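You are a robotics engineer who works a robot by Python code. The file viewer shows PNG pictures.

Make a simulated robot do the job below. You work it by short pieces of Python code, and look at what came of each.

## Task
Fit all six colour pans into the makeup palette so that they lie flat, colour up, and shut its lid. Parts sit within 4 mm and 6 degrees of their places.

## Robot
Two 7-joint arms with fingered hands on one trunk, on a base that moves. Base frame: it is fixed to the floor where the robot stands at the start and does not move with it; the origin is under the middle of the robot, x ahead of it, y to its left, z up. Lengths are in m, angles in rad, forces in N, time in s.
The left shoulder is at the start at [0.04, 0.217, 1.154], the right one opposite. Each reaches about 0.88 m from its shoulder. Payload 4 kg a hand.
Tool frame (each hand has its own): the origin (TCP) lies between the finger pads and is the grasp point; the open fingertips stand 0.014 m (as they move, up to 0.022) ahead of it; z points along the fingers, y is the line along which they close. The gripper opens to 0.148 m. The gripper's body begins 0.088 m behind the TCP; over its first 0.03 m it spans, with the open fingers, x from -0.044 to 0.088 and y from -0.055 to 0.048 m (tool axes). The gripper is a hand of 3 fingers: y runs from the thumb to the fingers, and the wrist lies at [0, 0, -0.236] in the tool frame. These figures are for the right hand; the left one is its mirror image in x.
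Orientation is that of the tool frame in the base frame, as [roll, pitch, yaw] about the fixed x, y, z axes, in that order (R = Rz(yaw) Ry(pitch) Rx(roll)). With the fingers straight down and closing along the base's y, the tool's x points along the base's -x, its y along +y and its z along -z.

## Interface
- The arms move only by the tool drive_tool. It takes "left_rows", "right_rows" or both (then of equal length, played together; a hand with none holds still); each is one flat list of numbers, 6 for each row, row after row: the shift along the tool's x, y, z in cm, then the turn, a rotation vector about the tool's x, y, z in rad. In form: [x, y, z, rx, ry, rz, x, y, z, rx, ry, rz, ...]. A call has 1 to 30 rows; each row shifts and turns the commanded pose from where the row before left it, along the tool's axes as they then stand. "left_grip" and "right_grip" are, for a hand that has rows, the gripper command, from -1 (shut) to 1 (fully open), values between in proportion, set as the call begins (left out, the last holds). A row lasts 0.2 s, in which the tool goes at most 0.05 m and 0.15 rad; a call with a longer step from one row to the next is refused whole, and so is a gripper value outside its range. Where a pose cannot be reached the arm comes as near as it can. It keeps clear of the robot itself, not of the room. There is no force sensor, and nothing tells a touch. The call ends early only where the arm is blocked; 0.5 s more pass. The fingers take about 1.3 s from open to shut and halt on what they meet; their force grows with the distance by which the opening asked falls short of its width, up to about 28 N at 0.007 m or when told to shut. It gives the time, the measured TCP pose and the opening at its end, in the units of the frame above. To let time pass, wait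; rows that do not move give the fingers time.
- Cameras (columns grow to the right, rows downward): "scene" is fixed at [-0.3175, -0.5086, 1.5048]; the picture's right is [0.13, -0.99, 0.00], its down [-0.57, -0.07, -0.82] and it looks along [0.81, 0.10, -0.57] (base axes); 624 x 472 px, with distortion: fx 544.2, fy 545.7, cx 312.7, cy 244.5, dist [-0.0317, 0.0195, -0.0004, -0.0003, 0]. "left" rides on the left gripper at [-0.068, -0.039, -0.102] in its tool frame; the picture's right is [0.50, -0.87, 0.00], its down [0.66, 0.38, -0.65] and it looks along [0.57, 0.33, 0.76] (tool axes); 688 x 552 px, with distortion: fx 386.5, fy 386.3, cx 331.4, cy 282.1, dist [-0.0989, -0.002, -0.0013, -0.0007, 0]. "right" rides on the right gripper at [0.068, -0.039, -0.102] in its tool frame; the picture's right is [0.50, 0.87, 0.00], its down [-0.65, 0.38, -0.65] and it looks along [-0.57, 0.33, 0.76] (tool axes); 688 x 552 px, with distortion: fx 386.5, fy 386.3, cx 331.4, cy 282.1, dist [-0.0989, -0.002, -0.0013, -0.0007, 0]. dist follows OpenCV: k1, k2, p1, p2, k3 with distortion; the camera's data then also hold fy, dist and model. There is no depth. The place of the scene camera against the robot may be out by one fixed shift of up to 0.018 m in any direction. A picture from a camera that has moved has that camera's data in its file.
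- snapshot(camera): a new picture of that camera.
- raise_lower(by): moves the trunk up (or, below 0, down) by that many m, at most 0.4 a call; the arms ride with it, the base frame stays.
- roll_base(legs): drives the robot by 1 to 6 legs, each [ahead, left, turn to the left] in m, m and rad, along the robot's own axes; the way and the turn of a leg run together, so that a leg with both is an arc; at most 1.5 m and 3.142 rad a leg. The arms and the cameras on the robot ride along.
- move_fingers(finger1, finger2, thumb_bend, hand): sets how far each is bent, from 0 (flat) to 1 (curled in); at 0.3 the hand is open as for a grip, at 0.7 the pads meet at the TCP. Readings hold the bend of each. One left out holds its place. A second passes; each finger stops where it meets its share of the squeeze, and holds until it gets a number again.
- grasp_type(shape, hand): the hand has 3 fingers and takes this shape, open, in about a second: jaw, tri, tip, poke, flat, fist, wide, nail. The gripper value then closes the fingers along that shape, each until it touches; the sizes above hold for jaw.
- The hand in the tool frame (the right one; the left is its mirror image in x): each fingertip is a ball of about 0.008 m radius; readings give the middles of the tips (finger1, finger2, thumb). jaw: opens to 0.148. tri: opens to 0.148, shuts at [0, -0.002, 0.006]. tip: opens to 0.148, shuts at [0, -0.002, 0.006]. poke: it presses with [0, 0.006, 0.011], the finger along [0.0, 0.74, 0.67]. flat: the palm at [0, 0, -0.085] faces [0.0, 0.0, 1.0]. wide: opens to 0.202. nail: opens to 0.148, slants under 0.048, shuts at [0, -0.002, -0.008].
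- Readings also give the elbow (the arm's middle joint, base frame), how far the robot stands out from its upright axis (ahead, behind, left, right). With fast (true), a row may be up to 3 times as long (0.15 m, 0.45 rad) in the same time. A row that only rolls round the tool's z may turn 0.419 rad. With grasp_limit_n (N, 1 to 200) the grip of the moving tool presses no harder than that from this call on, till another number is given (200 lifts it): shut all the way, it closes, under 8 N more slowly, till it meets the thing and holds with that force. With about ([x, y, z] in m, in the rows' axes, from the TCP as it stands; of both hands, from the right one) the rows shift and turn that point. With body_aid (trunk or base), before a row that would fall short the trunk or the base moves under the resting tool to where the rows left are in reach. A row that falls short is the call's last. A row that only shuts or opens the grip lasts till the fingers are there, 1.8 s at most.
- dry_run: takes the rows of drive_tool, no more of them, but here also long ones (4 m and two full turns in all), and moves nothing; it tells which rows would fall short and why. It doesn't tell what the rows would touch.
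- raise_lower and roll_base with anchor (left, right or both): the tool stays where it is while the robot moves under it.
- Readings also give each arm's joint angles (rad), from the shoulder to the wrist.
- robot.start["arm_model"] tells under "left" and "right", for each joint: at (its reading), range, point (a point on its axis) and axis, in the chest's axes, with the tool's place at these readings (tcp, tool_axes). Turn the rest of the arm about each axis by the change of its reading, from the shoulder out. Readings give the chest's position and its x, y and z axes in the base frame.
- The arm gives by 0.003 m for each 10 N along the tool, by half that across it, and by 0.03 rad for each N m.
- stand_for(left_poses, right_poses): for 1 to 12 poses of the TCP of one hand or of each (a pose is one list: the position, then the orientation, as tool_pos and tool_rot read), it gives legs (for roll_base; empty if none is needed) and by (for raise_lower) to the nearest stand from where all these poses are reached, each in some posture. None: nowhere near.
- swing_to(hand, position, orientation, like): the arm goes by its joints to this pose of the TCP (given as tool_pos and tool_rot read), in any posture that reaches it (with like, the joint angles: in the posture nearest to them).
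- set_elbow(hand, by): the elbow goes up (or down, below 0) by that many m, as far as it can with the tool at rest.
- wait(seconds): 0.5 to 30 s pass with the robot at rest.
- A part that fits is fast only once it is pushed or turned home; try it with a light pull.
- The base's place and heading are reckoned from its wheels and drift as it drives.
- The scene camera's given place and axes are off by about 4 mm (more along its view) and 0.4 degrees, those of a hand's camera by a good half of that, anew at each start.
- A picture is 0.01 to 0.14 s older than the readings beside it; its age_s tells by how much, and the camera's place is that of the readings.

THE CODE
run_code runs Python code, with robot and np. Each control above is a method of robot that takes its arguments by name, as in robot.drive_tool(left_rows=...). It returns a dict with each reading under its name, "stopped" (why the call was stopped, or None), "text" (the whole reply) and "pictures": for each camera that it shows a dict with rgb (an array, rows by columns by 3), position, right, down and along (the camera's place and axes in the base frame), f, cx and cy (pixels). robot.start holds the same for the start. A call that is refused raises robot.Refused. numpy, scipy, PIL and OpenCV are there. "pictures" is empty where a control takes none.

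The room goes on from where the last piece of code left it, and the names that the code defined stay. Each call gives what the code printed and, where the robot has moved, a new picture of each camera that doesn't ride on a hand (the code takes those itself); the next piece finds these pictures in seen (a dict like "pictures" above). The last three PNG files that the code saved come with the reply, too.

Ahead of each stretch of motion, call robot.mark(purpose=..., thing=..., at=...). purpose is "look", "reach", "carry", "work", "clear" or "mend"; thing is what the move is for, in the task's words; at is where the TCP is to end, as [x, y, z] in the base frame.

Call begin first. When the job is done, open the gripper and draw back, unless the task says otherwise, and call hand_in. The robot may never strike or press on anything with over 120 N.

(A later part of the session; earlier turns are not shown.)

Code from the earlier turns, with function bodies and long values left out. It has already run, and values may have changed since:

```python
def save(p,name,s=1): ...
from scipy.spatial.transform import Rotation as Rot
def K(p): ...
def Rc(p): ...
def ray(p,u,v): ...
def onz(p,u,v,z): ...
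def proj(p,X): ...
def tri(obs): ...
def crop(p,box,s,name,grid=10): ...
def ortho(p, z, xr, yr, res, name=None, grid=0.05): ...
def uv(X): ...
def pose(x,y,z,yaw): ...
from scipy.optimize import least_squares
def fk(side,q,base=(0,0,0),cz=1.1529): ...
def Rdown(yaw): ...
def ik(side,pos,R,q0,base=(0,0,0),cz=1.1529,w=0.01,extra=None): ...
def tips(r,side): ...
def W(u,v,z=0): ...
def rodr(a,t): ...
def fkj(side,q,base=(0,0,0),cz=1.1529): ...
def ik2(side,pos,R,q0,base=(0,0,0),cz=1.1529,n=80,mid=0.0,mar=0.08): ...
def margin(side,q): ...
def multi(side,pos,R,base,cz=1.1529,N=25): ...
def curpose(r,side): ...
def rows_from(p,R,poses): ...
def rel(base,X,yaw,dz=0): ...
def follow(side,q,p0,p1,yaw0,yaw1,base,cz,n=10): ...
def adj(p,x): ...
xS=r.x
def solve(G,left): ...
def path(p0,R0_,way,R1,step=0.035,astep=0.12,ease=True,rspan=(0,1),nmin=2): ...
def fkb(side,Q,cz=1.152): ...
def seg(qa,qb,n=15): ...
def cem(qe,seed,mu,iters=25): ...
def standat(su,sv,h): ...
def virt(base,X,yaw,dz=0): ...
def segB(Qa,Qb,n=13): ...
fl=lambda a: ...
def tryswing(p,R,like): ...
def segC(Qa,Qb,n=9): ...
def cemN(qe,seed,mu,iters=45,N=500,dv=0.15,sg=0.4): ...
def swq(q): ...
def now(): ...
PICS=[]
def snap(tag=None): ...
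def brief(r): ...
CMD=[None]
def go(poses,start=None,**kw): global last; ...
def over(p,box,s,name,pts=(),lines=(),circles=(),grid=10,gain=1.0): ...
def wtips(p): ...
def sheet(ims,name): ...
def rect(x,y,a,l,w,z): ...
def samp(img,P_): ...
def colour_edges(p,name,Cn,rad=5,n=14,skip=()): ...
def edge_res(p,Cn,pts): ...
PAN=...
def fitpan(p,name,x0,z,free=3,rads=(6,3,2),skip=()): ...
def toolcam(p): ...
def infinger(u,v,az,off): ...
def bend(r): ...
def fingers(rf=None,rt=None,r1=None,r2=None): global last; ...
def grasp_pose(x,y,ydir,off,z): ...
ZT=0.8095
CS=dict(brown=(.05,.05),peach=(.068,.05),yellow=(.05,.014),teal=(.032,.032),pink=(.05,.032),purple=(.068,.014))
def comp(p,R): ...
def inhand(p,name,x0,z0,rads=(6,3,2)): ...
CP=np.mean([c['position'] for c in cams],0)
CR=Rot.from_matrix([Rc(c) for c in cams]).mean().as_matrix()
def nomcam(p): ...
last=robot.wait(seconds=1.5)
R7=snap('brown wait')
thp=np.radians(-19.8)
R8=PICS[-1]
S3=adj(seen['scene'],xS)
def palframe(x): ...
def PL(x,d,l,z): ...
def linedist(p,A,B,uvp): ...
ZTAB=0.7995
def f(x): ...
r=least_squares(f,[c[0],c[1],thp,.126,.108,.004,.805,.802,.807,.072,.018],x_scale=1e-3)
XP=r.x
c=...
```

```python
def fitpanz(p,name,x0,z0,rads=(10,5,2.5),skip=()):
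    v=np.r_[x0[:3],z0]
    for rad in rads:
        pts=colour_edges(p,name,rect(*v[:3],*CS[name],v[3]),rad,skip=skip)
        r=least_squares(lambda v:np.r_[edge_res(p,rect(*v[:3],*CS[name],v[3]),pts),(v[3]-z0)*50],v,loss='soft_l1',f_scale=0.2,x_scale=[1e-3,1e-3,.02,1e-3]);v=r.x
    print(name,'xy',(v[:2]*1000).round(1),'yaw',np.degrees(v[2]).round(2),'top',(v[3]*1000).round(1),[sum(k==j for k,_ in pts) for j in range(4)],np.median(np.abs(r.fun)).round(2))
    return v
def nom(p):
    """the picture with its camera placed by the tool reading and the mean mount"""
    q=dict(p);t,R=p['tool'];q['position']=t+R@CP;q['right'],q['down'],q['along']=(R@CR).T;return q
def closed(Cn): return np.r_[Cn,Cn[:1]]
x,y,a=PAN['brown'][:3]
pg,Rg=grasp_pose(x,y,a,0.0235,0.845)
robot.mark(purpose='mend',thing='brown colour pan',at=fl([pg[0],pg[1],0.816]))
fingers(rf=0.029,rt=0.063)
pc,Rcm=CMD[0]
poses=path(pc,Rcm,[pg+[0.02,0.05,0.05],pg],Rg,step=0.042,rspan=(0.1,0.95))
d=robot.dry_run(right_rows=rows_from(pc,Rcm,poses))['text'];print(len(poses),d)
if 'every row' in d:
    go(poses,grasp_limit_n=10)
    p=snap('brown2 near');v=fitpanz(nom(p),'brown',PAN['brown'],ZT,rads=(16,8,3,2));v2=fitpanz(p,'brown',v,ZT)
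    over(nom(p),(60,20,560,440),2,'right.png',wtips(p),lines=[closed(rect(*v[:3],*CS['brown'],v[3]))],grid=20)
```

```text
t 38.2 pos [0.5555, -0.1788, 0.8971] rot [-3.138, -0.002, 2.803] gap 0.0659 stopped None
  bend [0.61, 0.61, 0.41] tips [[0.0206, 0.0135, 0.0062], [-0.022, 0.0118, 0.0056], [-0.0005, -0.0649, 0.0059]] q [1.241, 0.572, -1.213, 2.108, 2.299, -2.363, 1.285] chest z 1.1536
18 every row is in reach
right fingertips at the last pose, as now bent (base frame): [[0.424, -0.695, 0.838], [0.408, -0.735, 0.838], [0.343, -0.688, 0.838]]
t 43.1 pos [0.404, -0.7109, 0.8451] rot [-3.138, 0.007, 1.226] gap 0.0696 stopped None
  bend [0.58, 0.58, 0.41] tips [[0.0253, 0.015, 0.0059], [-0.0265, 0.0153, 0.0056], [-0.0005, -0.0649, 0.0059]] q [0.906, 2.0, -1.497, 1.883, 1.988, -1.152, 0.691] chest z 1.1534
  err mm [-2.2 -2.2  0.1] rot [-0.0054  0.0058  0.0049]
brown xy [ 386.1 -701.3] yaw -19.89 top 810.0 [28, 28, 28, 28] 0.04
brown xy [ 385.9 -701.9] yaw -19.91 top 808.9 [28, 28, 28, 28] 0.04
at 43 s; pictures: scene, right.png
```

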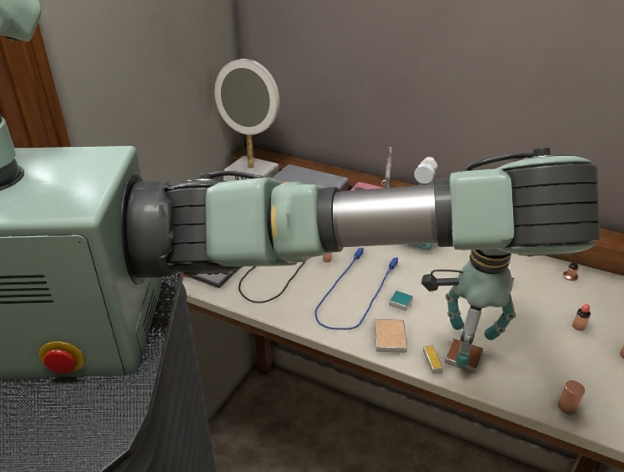

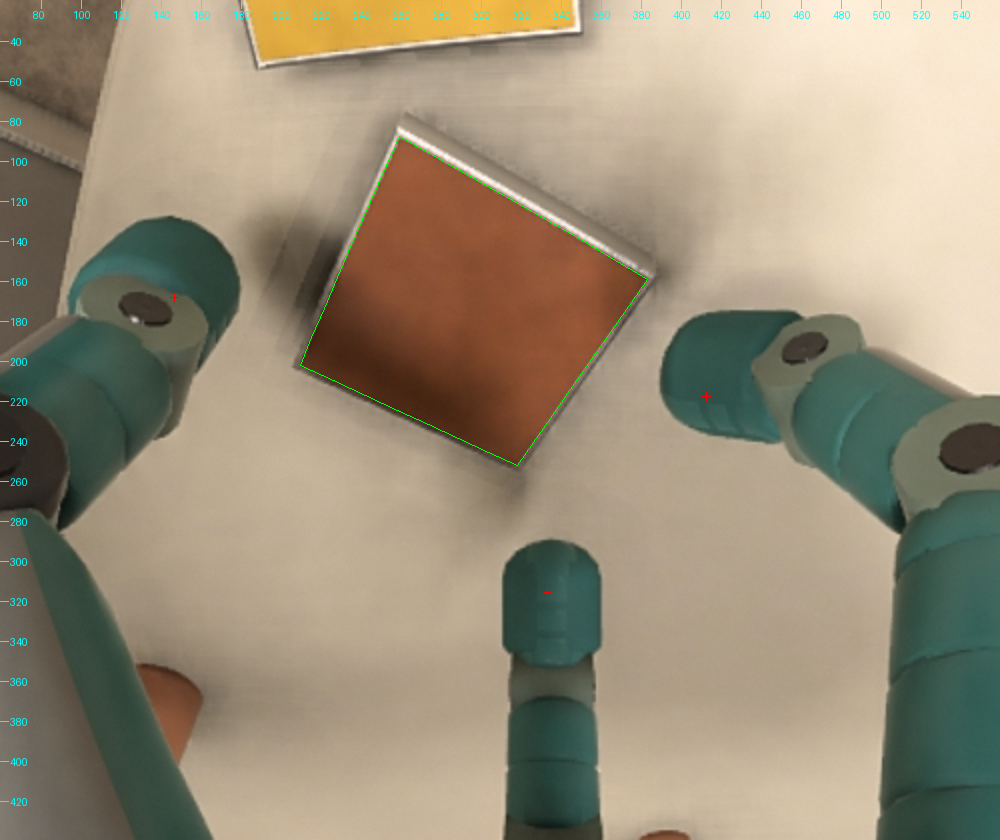

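```python
def descend(pg,Rg,steps=(0.35,0.68,0.9,1.0),**kw):
    pc,Rcm=comp(pg,Rg);p0,R0_=CMD[0];rv=Rot.from_matrix(Rcm@R0_.T).as_rotvec();poses=[]
    for s in steps:
        h=min(1,s*1.6);q=p0+(pc-p0)*np.array([h,h,s]);poses.append((q,Rot.from_rotvec(rv*h).as_matrix()@R0_))
    return go(poses,**kw)
pg,Rg=grasp_pose(v[0],v[1],v[2],0.0235,v[3]+0.0067)
descend(pg,Rg)
p=snap('brown2 down');vv=inhand(p,'brown',[0,-0.0235,0],-0.007)
fingers(rf=0.014,rt=0.050)
p=snap('brown2 closed');vB=inhand(p,'brown',vv,None)
over(nom(p),(90,80,520,400),3,'right.png',wtips(p),grid=20)
```

```text
t 44.4 pos [0.4076, -0.7087, 0.816] rot [-3.141, -0.006, 1.219] gap 0.0696 stopped None
  bend [0.58, 0.58, 0.41] tips [[0.0253, 0.015, 0.0059], [-0.0265, 0.0153, 0.0056], [-0.0005, -0.0649, 0.0059]] q [0.902, 1.95, -1.566, 1.852, 1.941, -1.061, 0.679] chest z 1.1534
  err mm [-2.8 -1.6 -0.6] rot [0.0005 0.0043 0.0002]
brown in hand [  0.23 -23.25  -6.97] [-0.2  -0.38  0.32] 112 0.03
t 45.7 pos [0.4071, -0.7088, 0.8189] rot [3.139, -0.005, 1.218] gap 0.0541 stopped None
  bend [0.59, 0.59, 0.47] tips [[0.0218, 0.0153, 0.0091], [-0.0223, 0.0139, 0.009], [-0.0003, -0.0496, 0.0071]] q [0.902, 1.955, -1.56, 1.857, 1.941, -1.065, 0.682] chest z 1.1538
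Traceback (most recent call last):
  File "code42", line 11, in <module>
    p=snap('brown2 closed');vB=inhand(p,'brown',vv,None)
                               ~~~~~~^^^^^^^^^^^^^^^^^^^
  File "code35", line 8, in inhand
    r=least_squares(lambda v:np.r_[edge_res(q,cor(v),pts),v[3:5]*5],v,loss='soft_l1',f_scale=0.15,x_scale=[1e-3]*3+[.02]*3);v=r.x
  File "code35", line 8, in <lambda>
    r=least_squares(lambda v:np.r_[edge_res(q,cor(v),pts),v[3:5]*5],v,loss='soft_l1',f_scale=0.15,x_scale=[1e-3]*3+[.02]*3);v=r.x
                                   ~~~~~~~~^^^^^^^^^^^^^^
  File "code30", line 31, in edge_res
    uvs=np.array([u for k,u in pts])[:,None];nrm=cv2.undistortPointsIter(uvs,K(p),np.array(p['dist'],float),None,None,(3,30,1e-9))[:,0]
                                                 ~~~~~~~~~~~~~~~~~~~~~~~^^^^^^^^^^^^^^^^^^^^^^^^^^^^^^^^^^^^^^^^^^^^^^^^^^^^^^^^^^
cv2.error: OpenCV(4.12.0) /io/opencv/modules/core/src/matrix_expressions.cpp:24: error: (-5:Bad argument) Matrix operand is an empty matrix. in function 'checkOperandsExist'
at 46 s; pictures: scene
```

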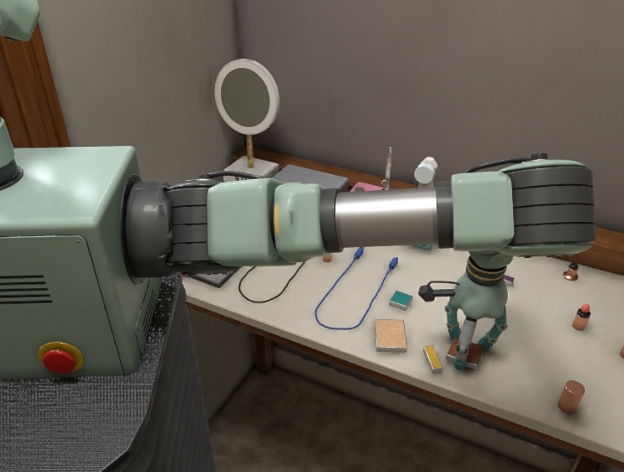

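```python
p=PICS[-1]
sheet([over(nom(q),(90,80,520,400),2,None,wtips(q),grid=20) for q in PICS[-2:]],'a.png')
vB=inhand(p,'brown',[0,-0.018,0],-0.0095,rads=(14,6,3,2))
print(wtips(p).round(4))
```

```text
brown in hand [  0.54 -17.24  -7.51] [-4.3  -0.24  0.  ] 111 0.05
[[ 0.429  -0.6936  0.8099]
 [ 0.4125 -0.7345  0.8098]
 [ 0.3605 -0.6919  0.8117]]
at 46 s; pictures: a.png
```

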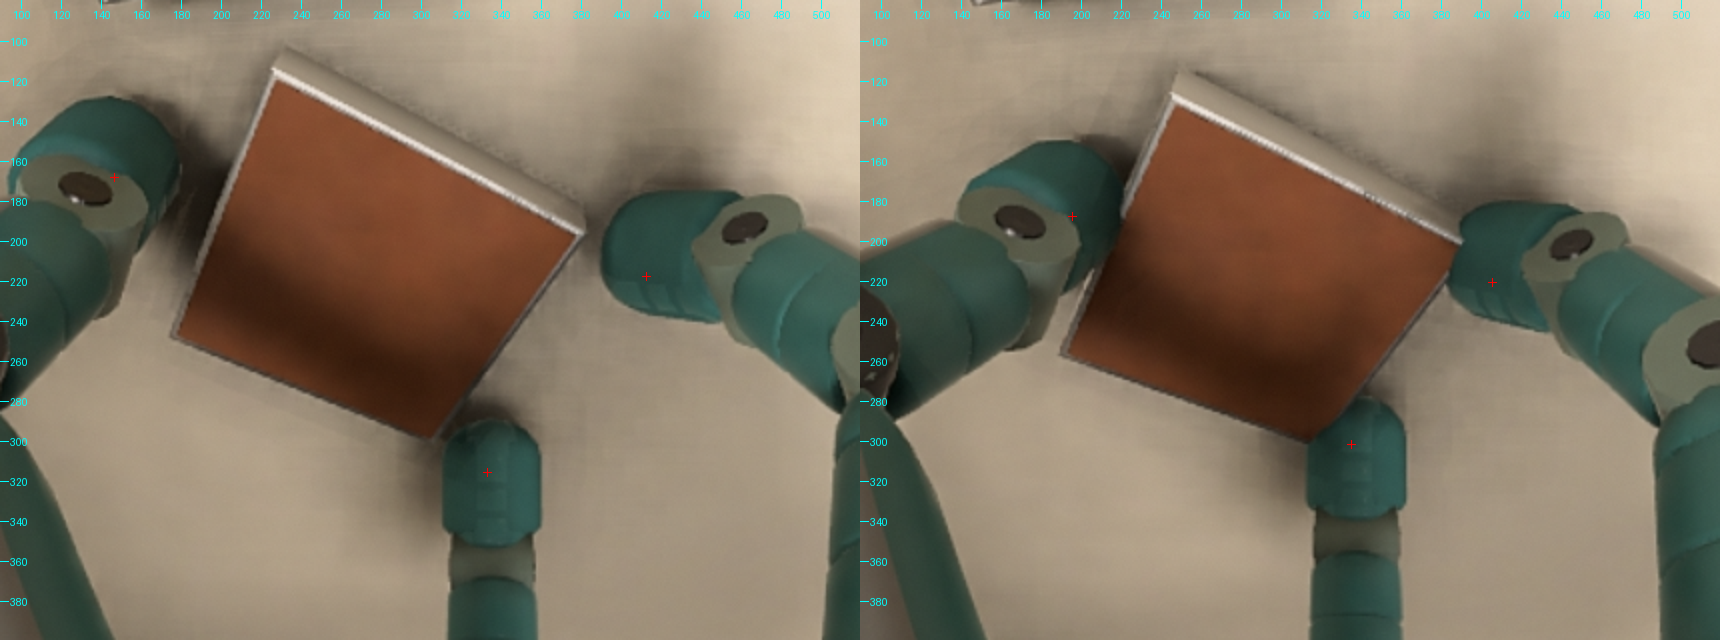

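```python
robot.mark(purpose='carry',thing='brown colour pan',at=fl(W(0.648,0.078,0.823)))
pc,Rcm=CMD[0]
go([(pc+[0,0,dz],Rcm) for dz in (0.004,0.010,0.018,0.024)])
p=snap('brown2 lifted');vB=inhand(p,'brown',vB,None,rads=(16,8,3,2))
over(nom(p),(90,80,520,400),3,'right.png',wtips(p),grid=20)
```

```text
t 47.2 pos [0.4085, -0.7075, 0.8391] rot [3.141, -0.006, 1.217] gap 0.0479 stopped None
  bend [0.62, 0.61, 0.48] tips [[0.0181, 0.0106, 0.0094], [-0.0206, 0.011, 0.009], [-0.0003, -0.0496, 0.0071]] q [0.911, 1.988, -1.503, 1.873, 1.993, -1.145, 0.693] chest z 1.1533
  err mm [-1.9 -0.4 -1.5] rot [ 0.0001  0.0031 -0.0018]
Traceback (most recent call last):
  File "code44", line 5, in <module>
    p=snap('brown2 lifted');vB=inhand(p,'brown',vB,None,rads=(16,8,3,2))
                               ~~~~~~^^^^^^^^^^^^^^^^^^^^^^^^^^^^^^^^^^^
  File "code35", line 8, in inhand
    r=least_squares(lambda v:np.r_[edge_res(q,cor(v),pts),v[3:5]*5],v,loss='soft_l1',f_scale=0.15,x_scale=[1e-3]*3+[.02]*3);v=r.x
  File "code35", line 8, in <lambda>
    r=least_squares(lambda v:np.r_[edge_res(q,cor(v),pts),v[3:5]*5],v,loss='soft_l1',f_scale=0.15,x_scale=[1e-3]*3+[.02]*3);v=r.x
                                   ~~~~~~~~^^^^^^^^^^^^^^
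  File "code30", line 31, in edge_res
    uvs=np.array([u for k,u in pts])[:,None];nrm=cv2.undistortPointsIter(uvs,K(p),np.array(p['dist'],float),None,None,(3,30,1e-9))[:,0]
                                                 ~~~~~~~~~~~~~~~~~~~~~~~^^^^^^^^^^^^^^^^^^^^^^^^^^^^^^^^^^^^^^^^^^^^^^^^^^^^^^^^^^
cv2.error: OpenCV(4.12.0) /io/opencv/modules/core/src/matrix_expressions.cpp:24: error: (-5:Bad argument) Matrix operand is an empty matrix. in function 'checkOperandsExist'
at 47 s; pictures: scene
```

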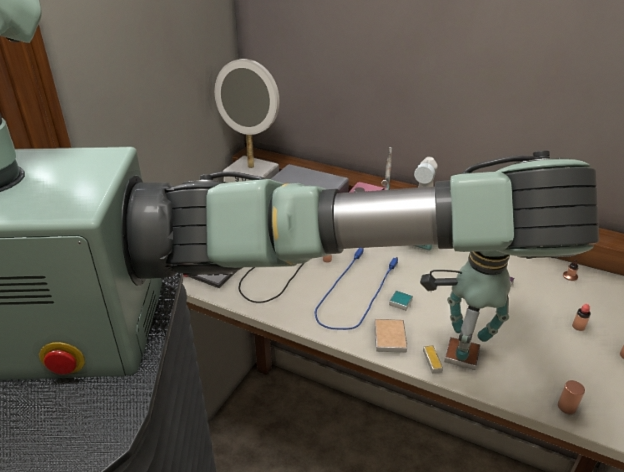

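```python
p=PICS[-1]
over(nom(p),(90,20,520,400),3,'right.png',wtips(p),grid=20)
print(last['text'])
c=onz(nom(p),300,180,0.81)
v=fitpanz(nom(p),'brown',[0.392,-0.703,v[2]],0.81,rads=(20,10,4,2))
```

```text
clock: 47.2
left_tool_pos: [0.3386, 0.2489, 0.6907]
left_tool_rot: [3.138, -0.002, -2.269]
left_finger_gap: 0.1479
left_shape: jaw
left_bend: [0.3, 0.3, 0.3]
left_fingertips: [[-0.0717, 0.041, 0.0062], [0.0713, 0.0413, 0.0061], [-0.0001, -0.0819, 0.0059]]
left_joint angles: [0.993, 1.229, -1.822, 2.251, -2.649, 1.326, -0.023]
left_elbow: [0.1974, 0.446, 1.0647]
right_tool_pos: [0.4085, -0.7075, 0.8391]
right_tool_rot: [3.141, -0.006, 1.217]
right_finger_gap: 0.0479
right_shape: fingers
right_bend: [0.62, 0.61, 0.48]
right_fingertips: [[0.0181, 0.0106, 0.0094], [-0.0206, 0.011, 0.009], [-0.0003, -0.0496, 0.0071]]
right_joint angles: [0.911, 1.988, -1.503, 1.873, 1.993, -1.145, 0.693]
right_elbow: [0.1748, -0.687, 1.2283]
right joints allow a turn about the tool's z of: [3.316, -3.84]
trunk travel left (down, up): [-0.325, 0.181]
robot x, y, heading: [0.1308, -0.1215, 0.171]
stands out: [0.376, 0.276, 0.62, 0.684]
chest position: [0.1335, -0.1234, 1.1533]
chest axes: [[0.9856, 0.1691, -0.0018], [-0.1691, 0.9856, 0.0007], [0.0019, -0.0004, 1.0]]
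brown xy [ 390.6 -697.6] yaw -13.99 top 808.5 [28, 28, 28, 20] 0.07
at 47 s; pictures: right.png
```

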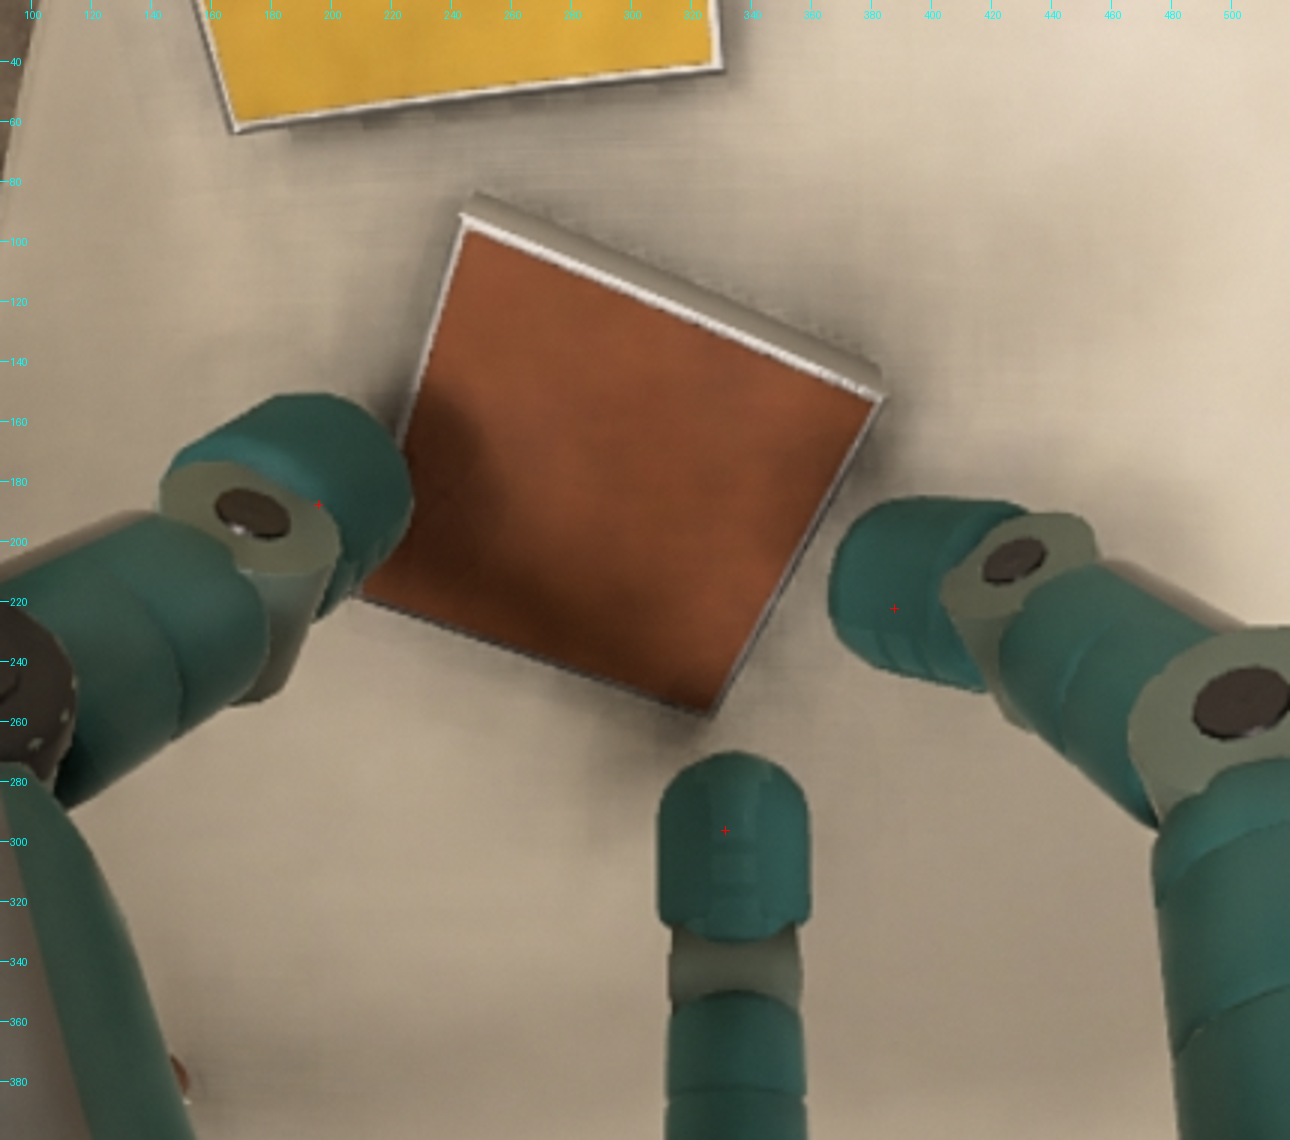

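```python
r=robot.snapshot(camera='right');print(r.keys());print({k:r[k] for k in r if k.startswith('right_') or k=='clock'})
q=dict(r['pictures']['right']);q['tool']=now();q['tips']=np.array(last['right_fingertips'])
sheet([over(z,(350,160,600,300),3,None,gain=1.7) for z in (PICS[-3],PICS[-2])],'a.png')
sheet([over(z,(350,160,600,300),3,None,gain=1.7) for z in (PICS[-1],q)],'b.png')
sheet([over(z,(350,160,600,300),3,None,gain=1.7) for z in (R7,R8)],'c.png')
```

```text
dict_keys(['stopped', 'text', 'taken', 'pictures'])
{}
at 47 s; pictures: a.png, b.png, c.png
```

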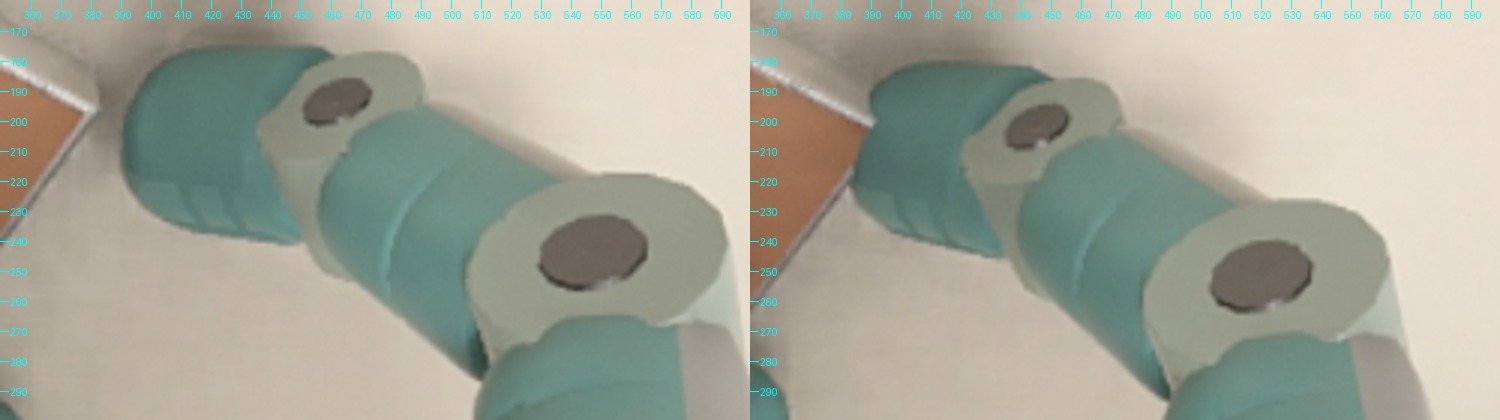

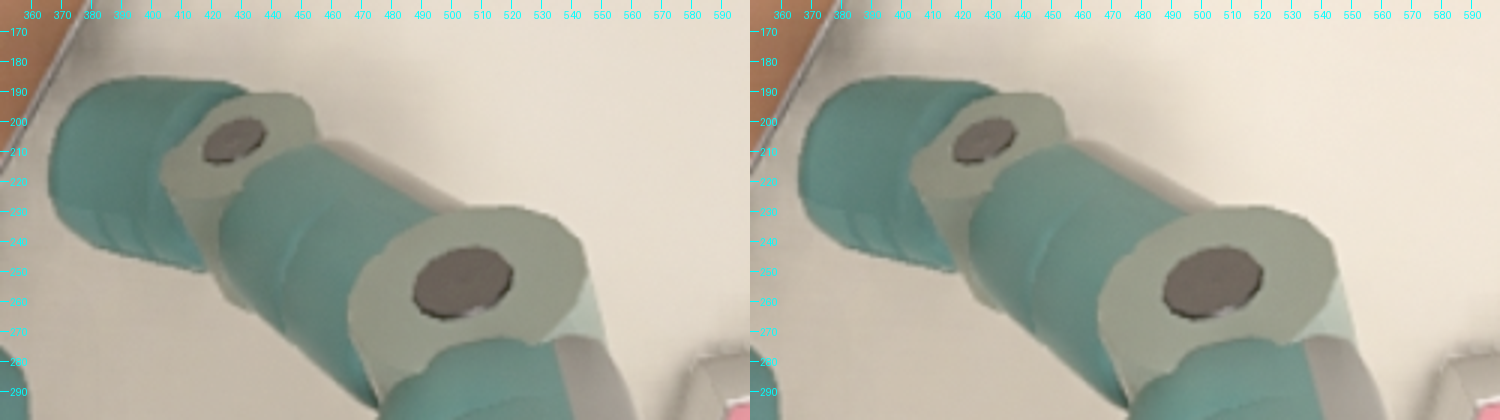

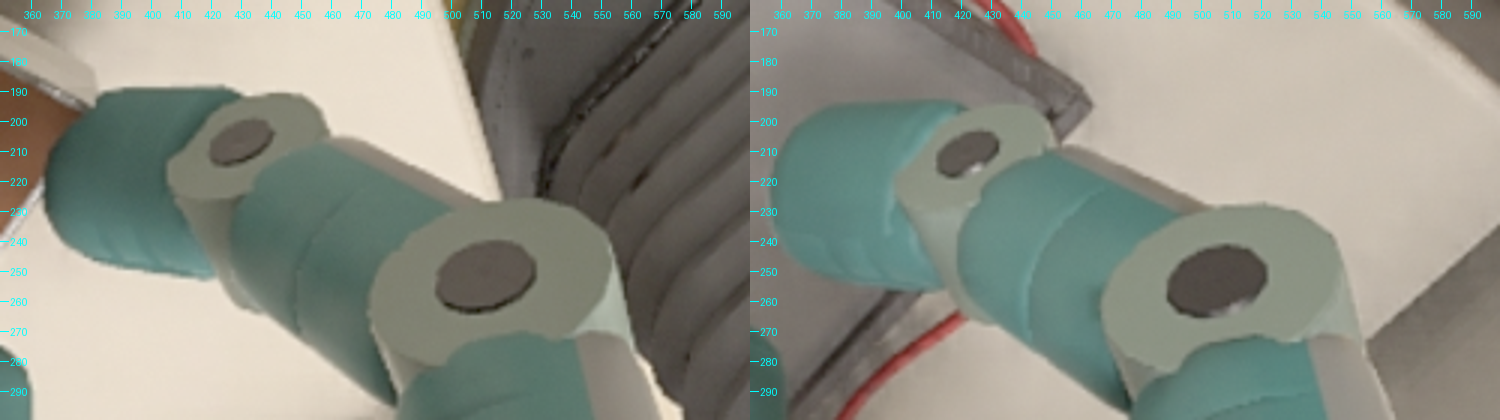

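```python
PAN['brown'][:3]=v[:3]
pg,Rg=grasp_pose(v[0],v[1],v[2],0.026,v[3]+0.0075)
robot.mark(purpose='mend',thing='brown colour pan',at=fl(pg))
fingers(rf=0.0205,rt=0.064)
descend(pg,Rg,steps=(0.25,0.55,0.85,1.0))
p=snap('brown3 down');vv=inhand(p,'brown',[0,-0.026,0],-0.0075,rads=(10,5,3,2))
over(nom(p),(90,80,520,400),3,'right.png',wtips(p),grid=20)
```

```text
t 48.5 pos [0.4082, -0.7083, 0.8404] rot [3.141, -0.006, 1.217] gap 0.0638 stopped None
  bend [0.63, 0.63, 0.41] tips [[0.0178, 0.0096, 0.0059], [-0.0173, 0.0108, 0.0062], [-0.0001, -0.0659, 0.0056]] q [0.909, 1.99, -1.501, 1.876, 1.993, -1.145, 0.695] chest z 1.1533
t 49.8 pos [0.4167, -0.7025, 0.8161] rot [3.14, 0.0, 1.326] gap 0.0646 stopped None
  bend [0.63, 0.63, 0.41] tips [[0.0178, 0.0096, 0.0059], [-0.0173, 0.0108, 0.0062], [0.0001, -0.0669, 0.0066]] q [0.909, 1.934, -1.548, 1.862, 1.925, -1.091, 0.618] chest z 1.1533
  err mm [-1.3  0.2 -0.1] rot [-0.0003  0.0016 -0.0024]
brown in hand [  1.07 -25.66  -6.62] [-0.25  0.    0.01] 112 0.05
at 50 s; pictures: scene, right.png
```

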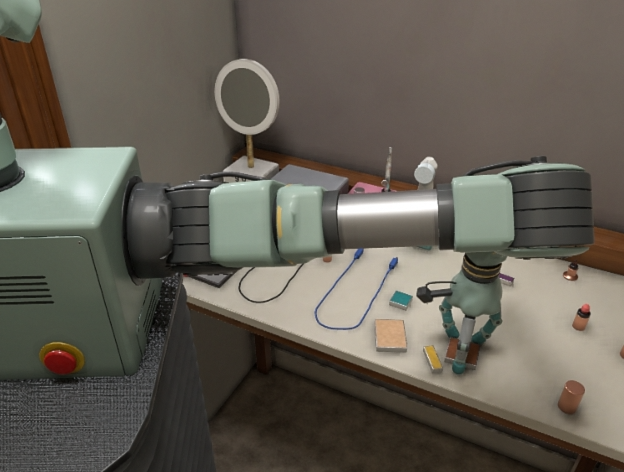

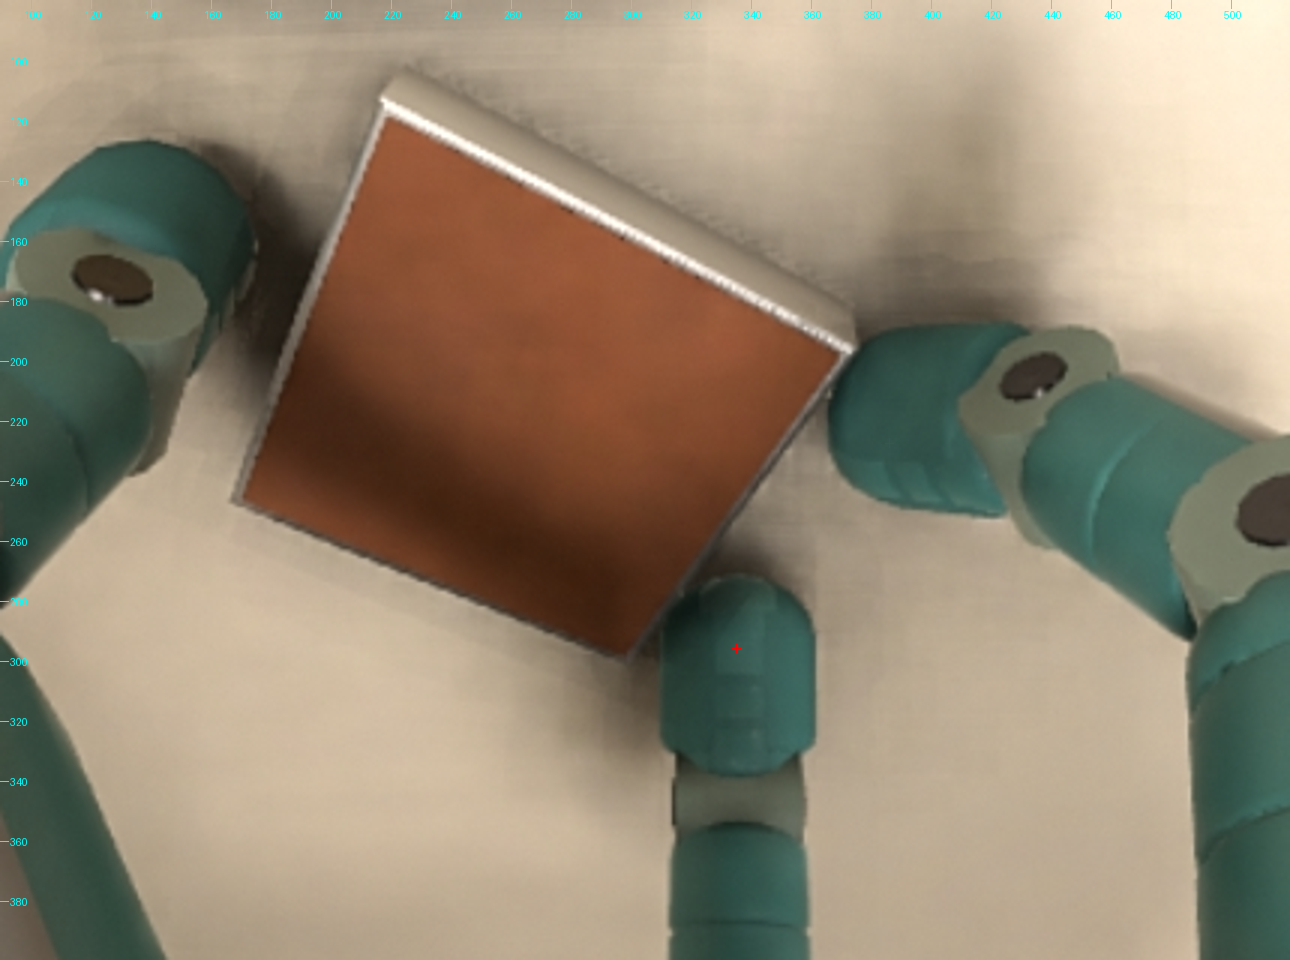

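```python
pc,Rcm=CMD[0]
go([(pc+[0,0,0.001],Rcm)])
p=snap('brown3 down2');vv=inhand(p,'brown',vv,None)
fingers(rt=0.042)
p=snap('brown3 closed');vB=inhand(p,'brown',vv,None,rads=(16,8,3,2))
over(nom(p),(90,80,520,400),3,'right.png',wtips(p),grid=20)
```

```text
t 50.7 pos [0.4159, -0.7044, 0.8175] rot [3.14, 0.0, 1.326] gap 0.0646 stopped None
  bend [0.63, 0.63, 0.41] tips [[0.0178, 0.0096, 0.0059], [-0.0173, 0.0108, 0.0062], [0.0001, -0.0669, 0.0066]] q [0.909, 1.937, -1.546, 1.864, 1.927, -1.091, 0.618] chest z 1.1533
  err mm [-2.1 -1.7  0.3] rot [-0.0003  0.0016 -0.0024]
brown in hand [  0.8  -24.85  -7.29] [-0.32  0.05  0.03] 112 0.05
t 51.8 pos [0.4167, -0.7022, 0.8174] rot [3.14, 0.0, 1.326] gap 0.0523 stopped None
  bend [0.62, 0.62, 0.47] tips [[0.0184, 0.0133, 0.0062], [-0.0179, 0.0132, 0.0069], [0.0001, -0.051, 0.0063]] q [0.909, 1.939, -1.545, 1.864, 1.927, -1.093, 0.618] chest z 1.1534
brown in hand [  1.04 -18.47  -7.82] [-2.01 -0.02  0.29] 111 0.09
at 52 s; pictures: scene, right.png
```

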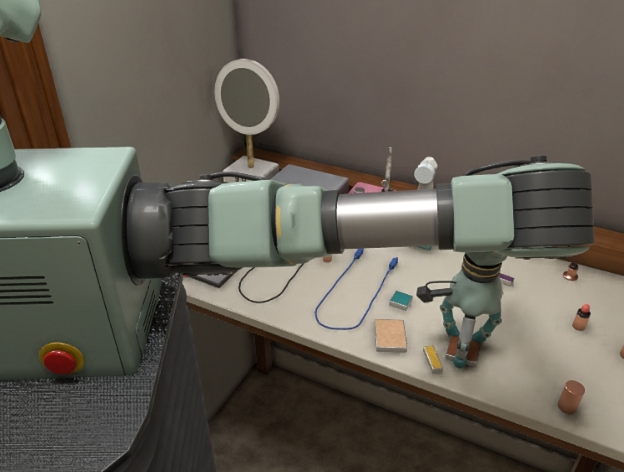

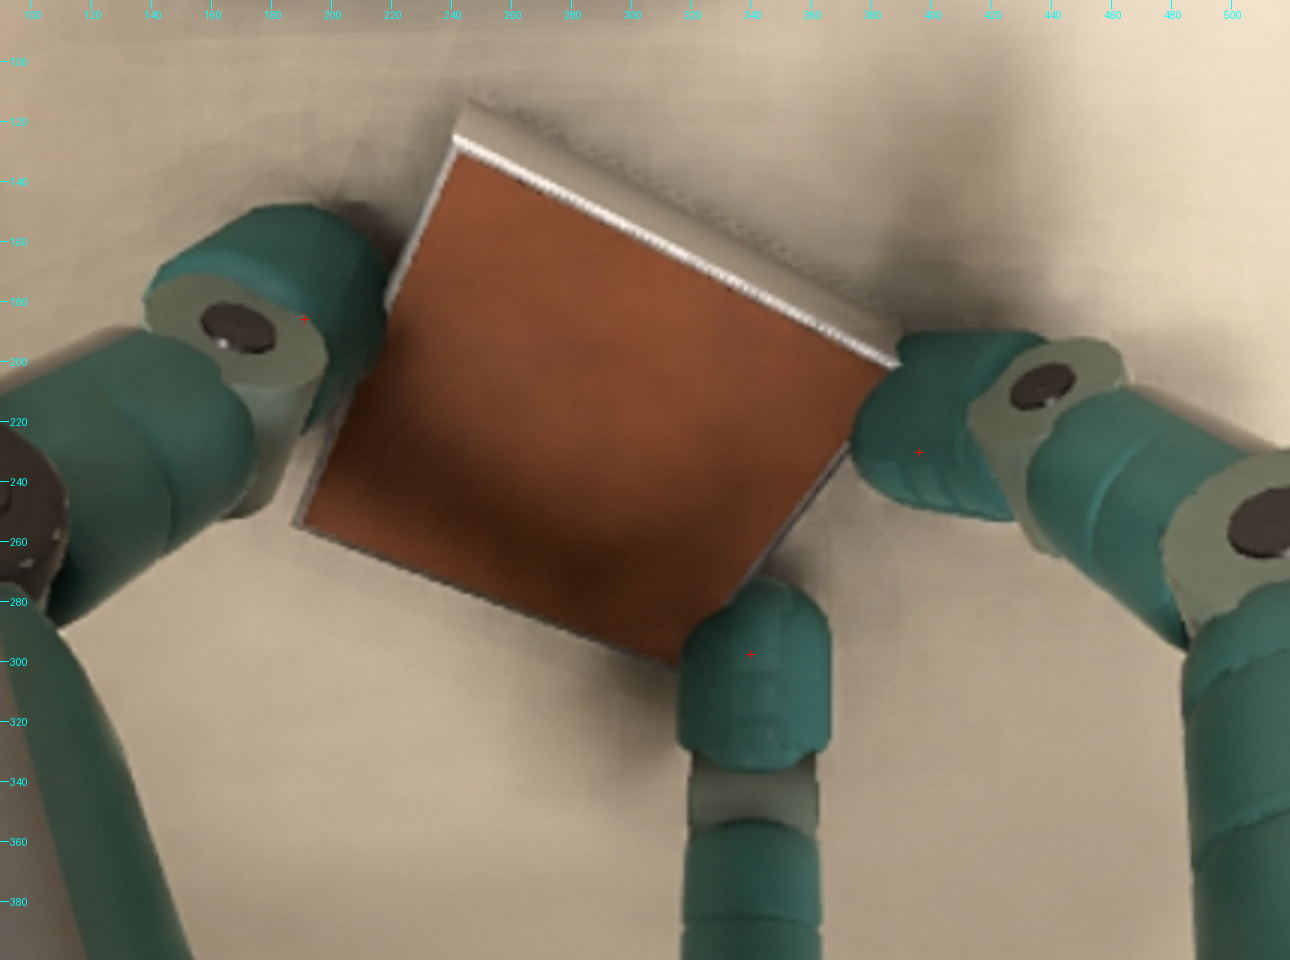

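```python
robot.mark(purpose='carry',thing='brown colour pan',at=fl(W(0.648,0.078,0.823)))
pc,Rcm=CMD[0]
go([(pc+[0,0,dz],Rcm) for dz in (0.003,0.008,0.015,0.021)])
p=snap('brown3 lifted')
over(nom(p),(90,60,520,400),3,'right.png',wtips(p),grid=20)
vB=inhand(p,'brown',vB,None,rads=(16,8,3,2))
```

```text
t 53.3 pos [0.4155, -0.7021, 0.837] rot [3.14, 0.002, 1.326] gap 0.0523 stopped None
  bend [0.62, 0.62, 0.47] tips [[0.0176, 0.0133, 0.0084], [-0.0179, 0.0132, 0.0069], [0.0001, -0.051, 0.0063]] q [0.925, 1.972, -1.494, 1.885, 1.974, -1.171, 0.632] chest z 1.1514
  err mm [-2.5  0.6 -1.2] rot [-0.0022  0.0021 -0.0024]
brown in hand [  0.97 -18.52  -8.17] [-2.7  -0.49  0.27] 110 0.1
at 53 s; pictures: scene, right.png
```

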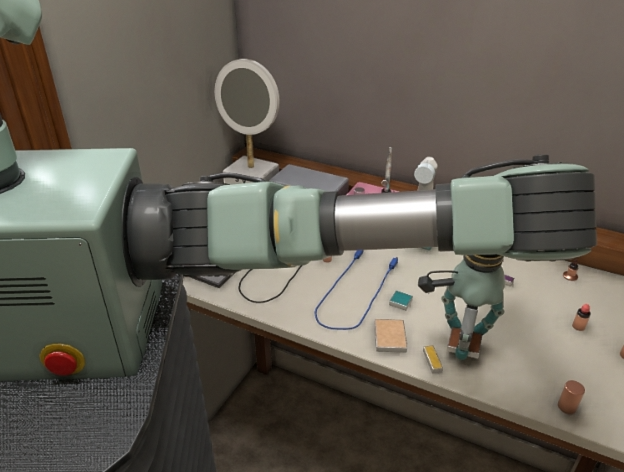

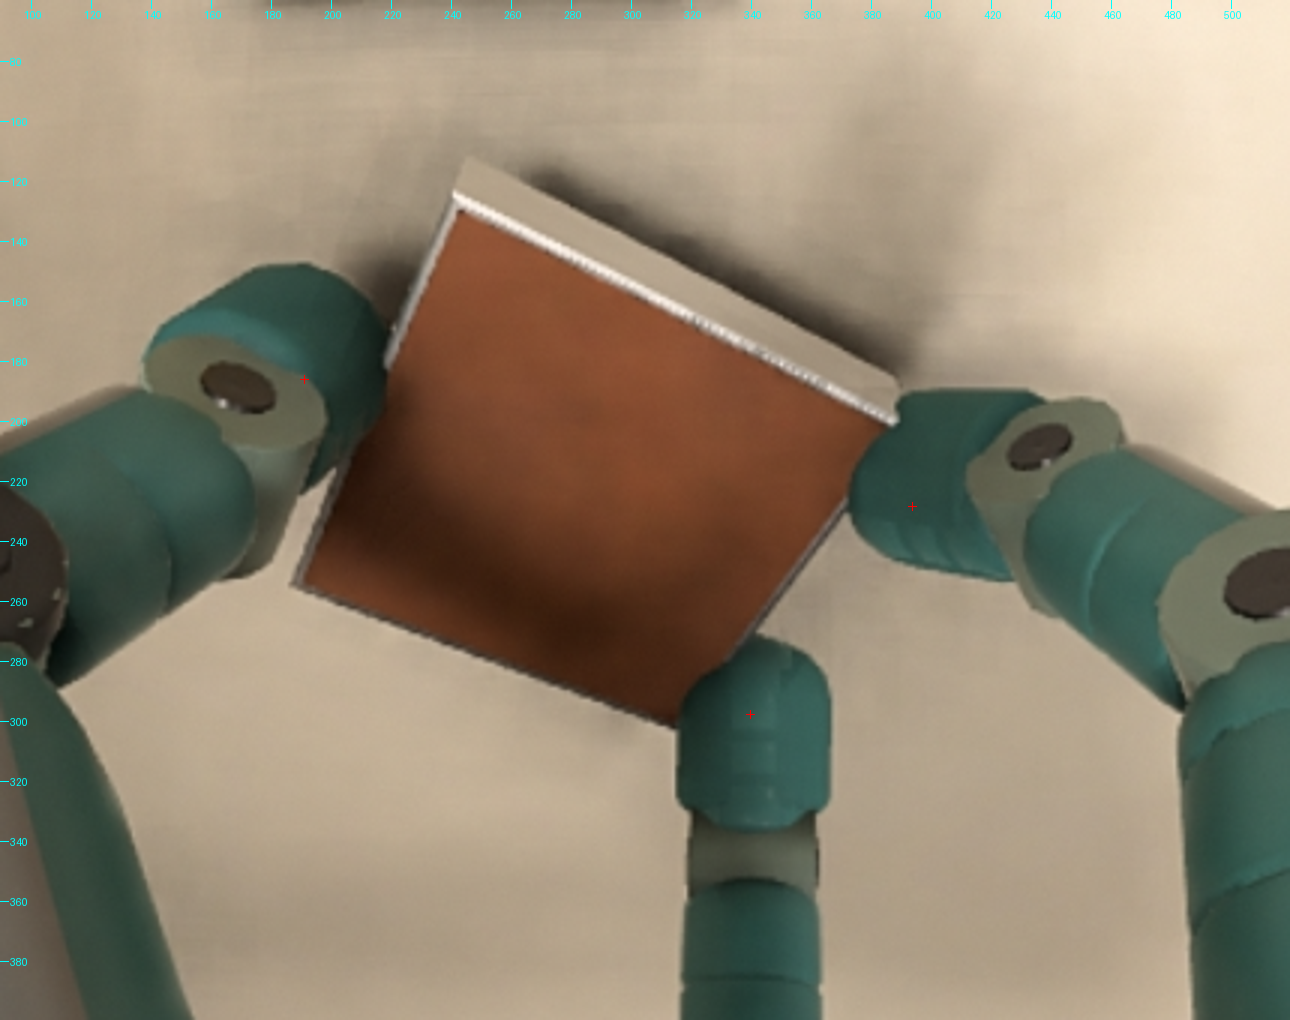

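```python
def smooth(p0,R0_,way,R1,n,rspan=(0,1),ramp=0.2):
    dense=path(p0,R0_,way,R1,step=0.001,astep=0.004,ease=False,rspan=rspan);dense=[(p0,R0_)]+dense
    t=(np.arange(n)+.5)/n;w=np.minimum(1,np.minimum(t,1-t)/ramp+0.08);s=np.cumsum(w)/w.sum()
    return [dense[int(round(a*(len(dense)-1)))] for a in s]
pc,Rcm=CMD[0]
hov=PL(XP,0.012,0.048,0.852)
poses=smooth(pc,Rcm,[pc+[-0.005,0.04,0.02],PL(XP,-0.02,-0.08,0.858),hov],Rdown(np.pi+XP[2]),28,rspan=(0.05,0.9))
d=robot.dry_run(right_rows=rows_from(pc,Rcm,poses))['text'];print(len(poses),d)
if 'every row' in d:
    go(poses)
    p=snap('brown3 over');save(p,'right.png',2)
    vB=inhand(p,'brown',vB,None,rads=(8,3,2))
```

```text
28 every row is in reach
right fingertips at the last pose, as now bent (base frame): [[0.607, -0.129, 0.841], [0.641, -0.142, 0.842], [0.601, -0.195, 0.843]]
t 60.2 pos [0.6194, -0.1488, 0.848] rot [-3.136, 0.002, 2.781] gap 0.0523 stopped None
  bend [0.62, 0.62, 0.47] tips [[0.0176, 0.0133, 0.0084], [-0.0179, 0.0132, 0.0069], [0.0001, -0.051, 0.0063]] q [1.192, 0.471, -1.243, 1.806, 2.07, -2.243, 1.011] chest z 1.151
  err mm [-3.2 -1.8 -4. ] rot [-0.0059  0.0001  0.0051]
brown in hand [  1.05 -18.45  -8.46] [-2.73 -0.14  0.27] 108 0.11
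at 60 s; pictures: scene, right.png
```

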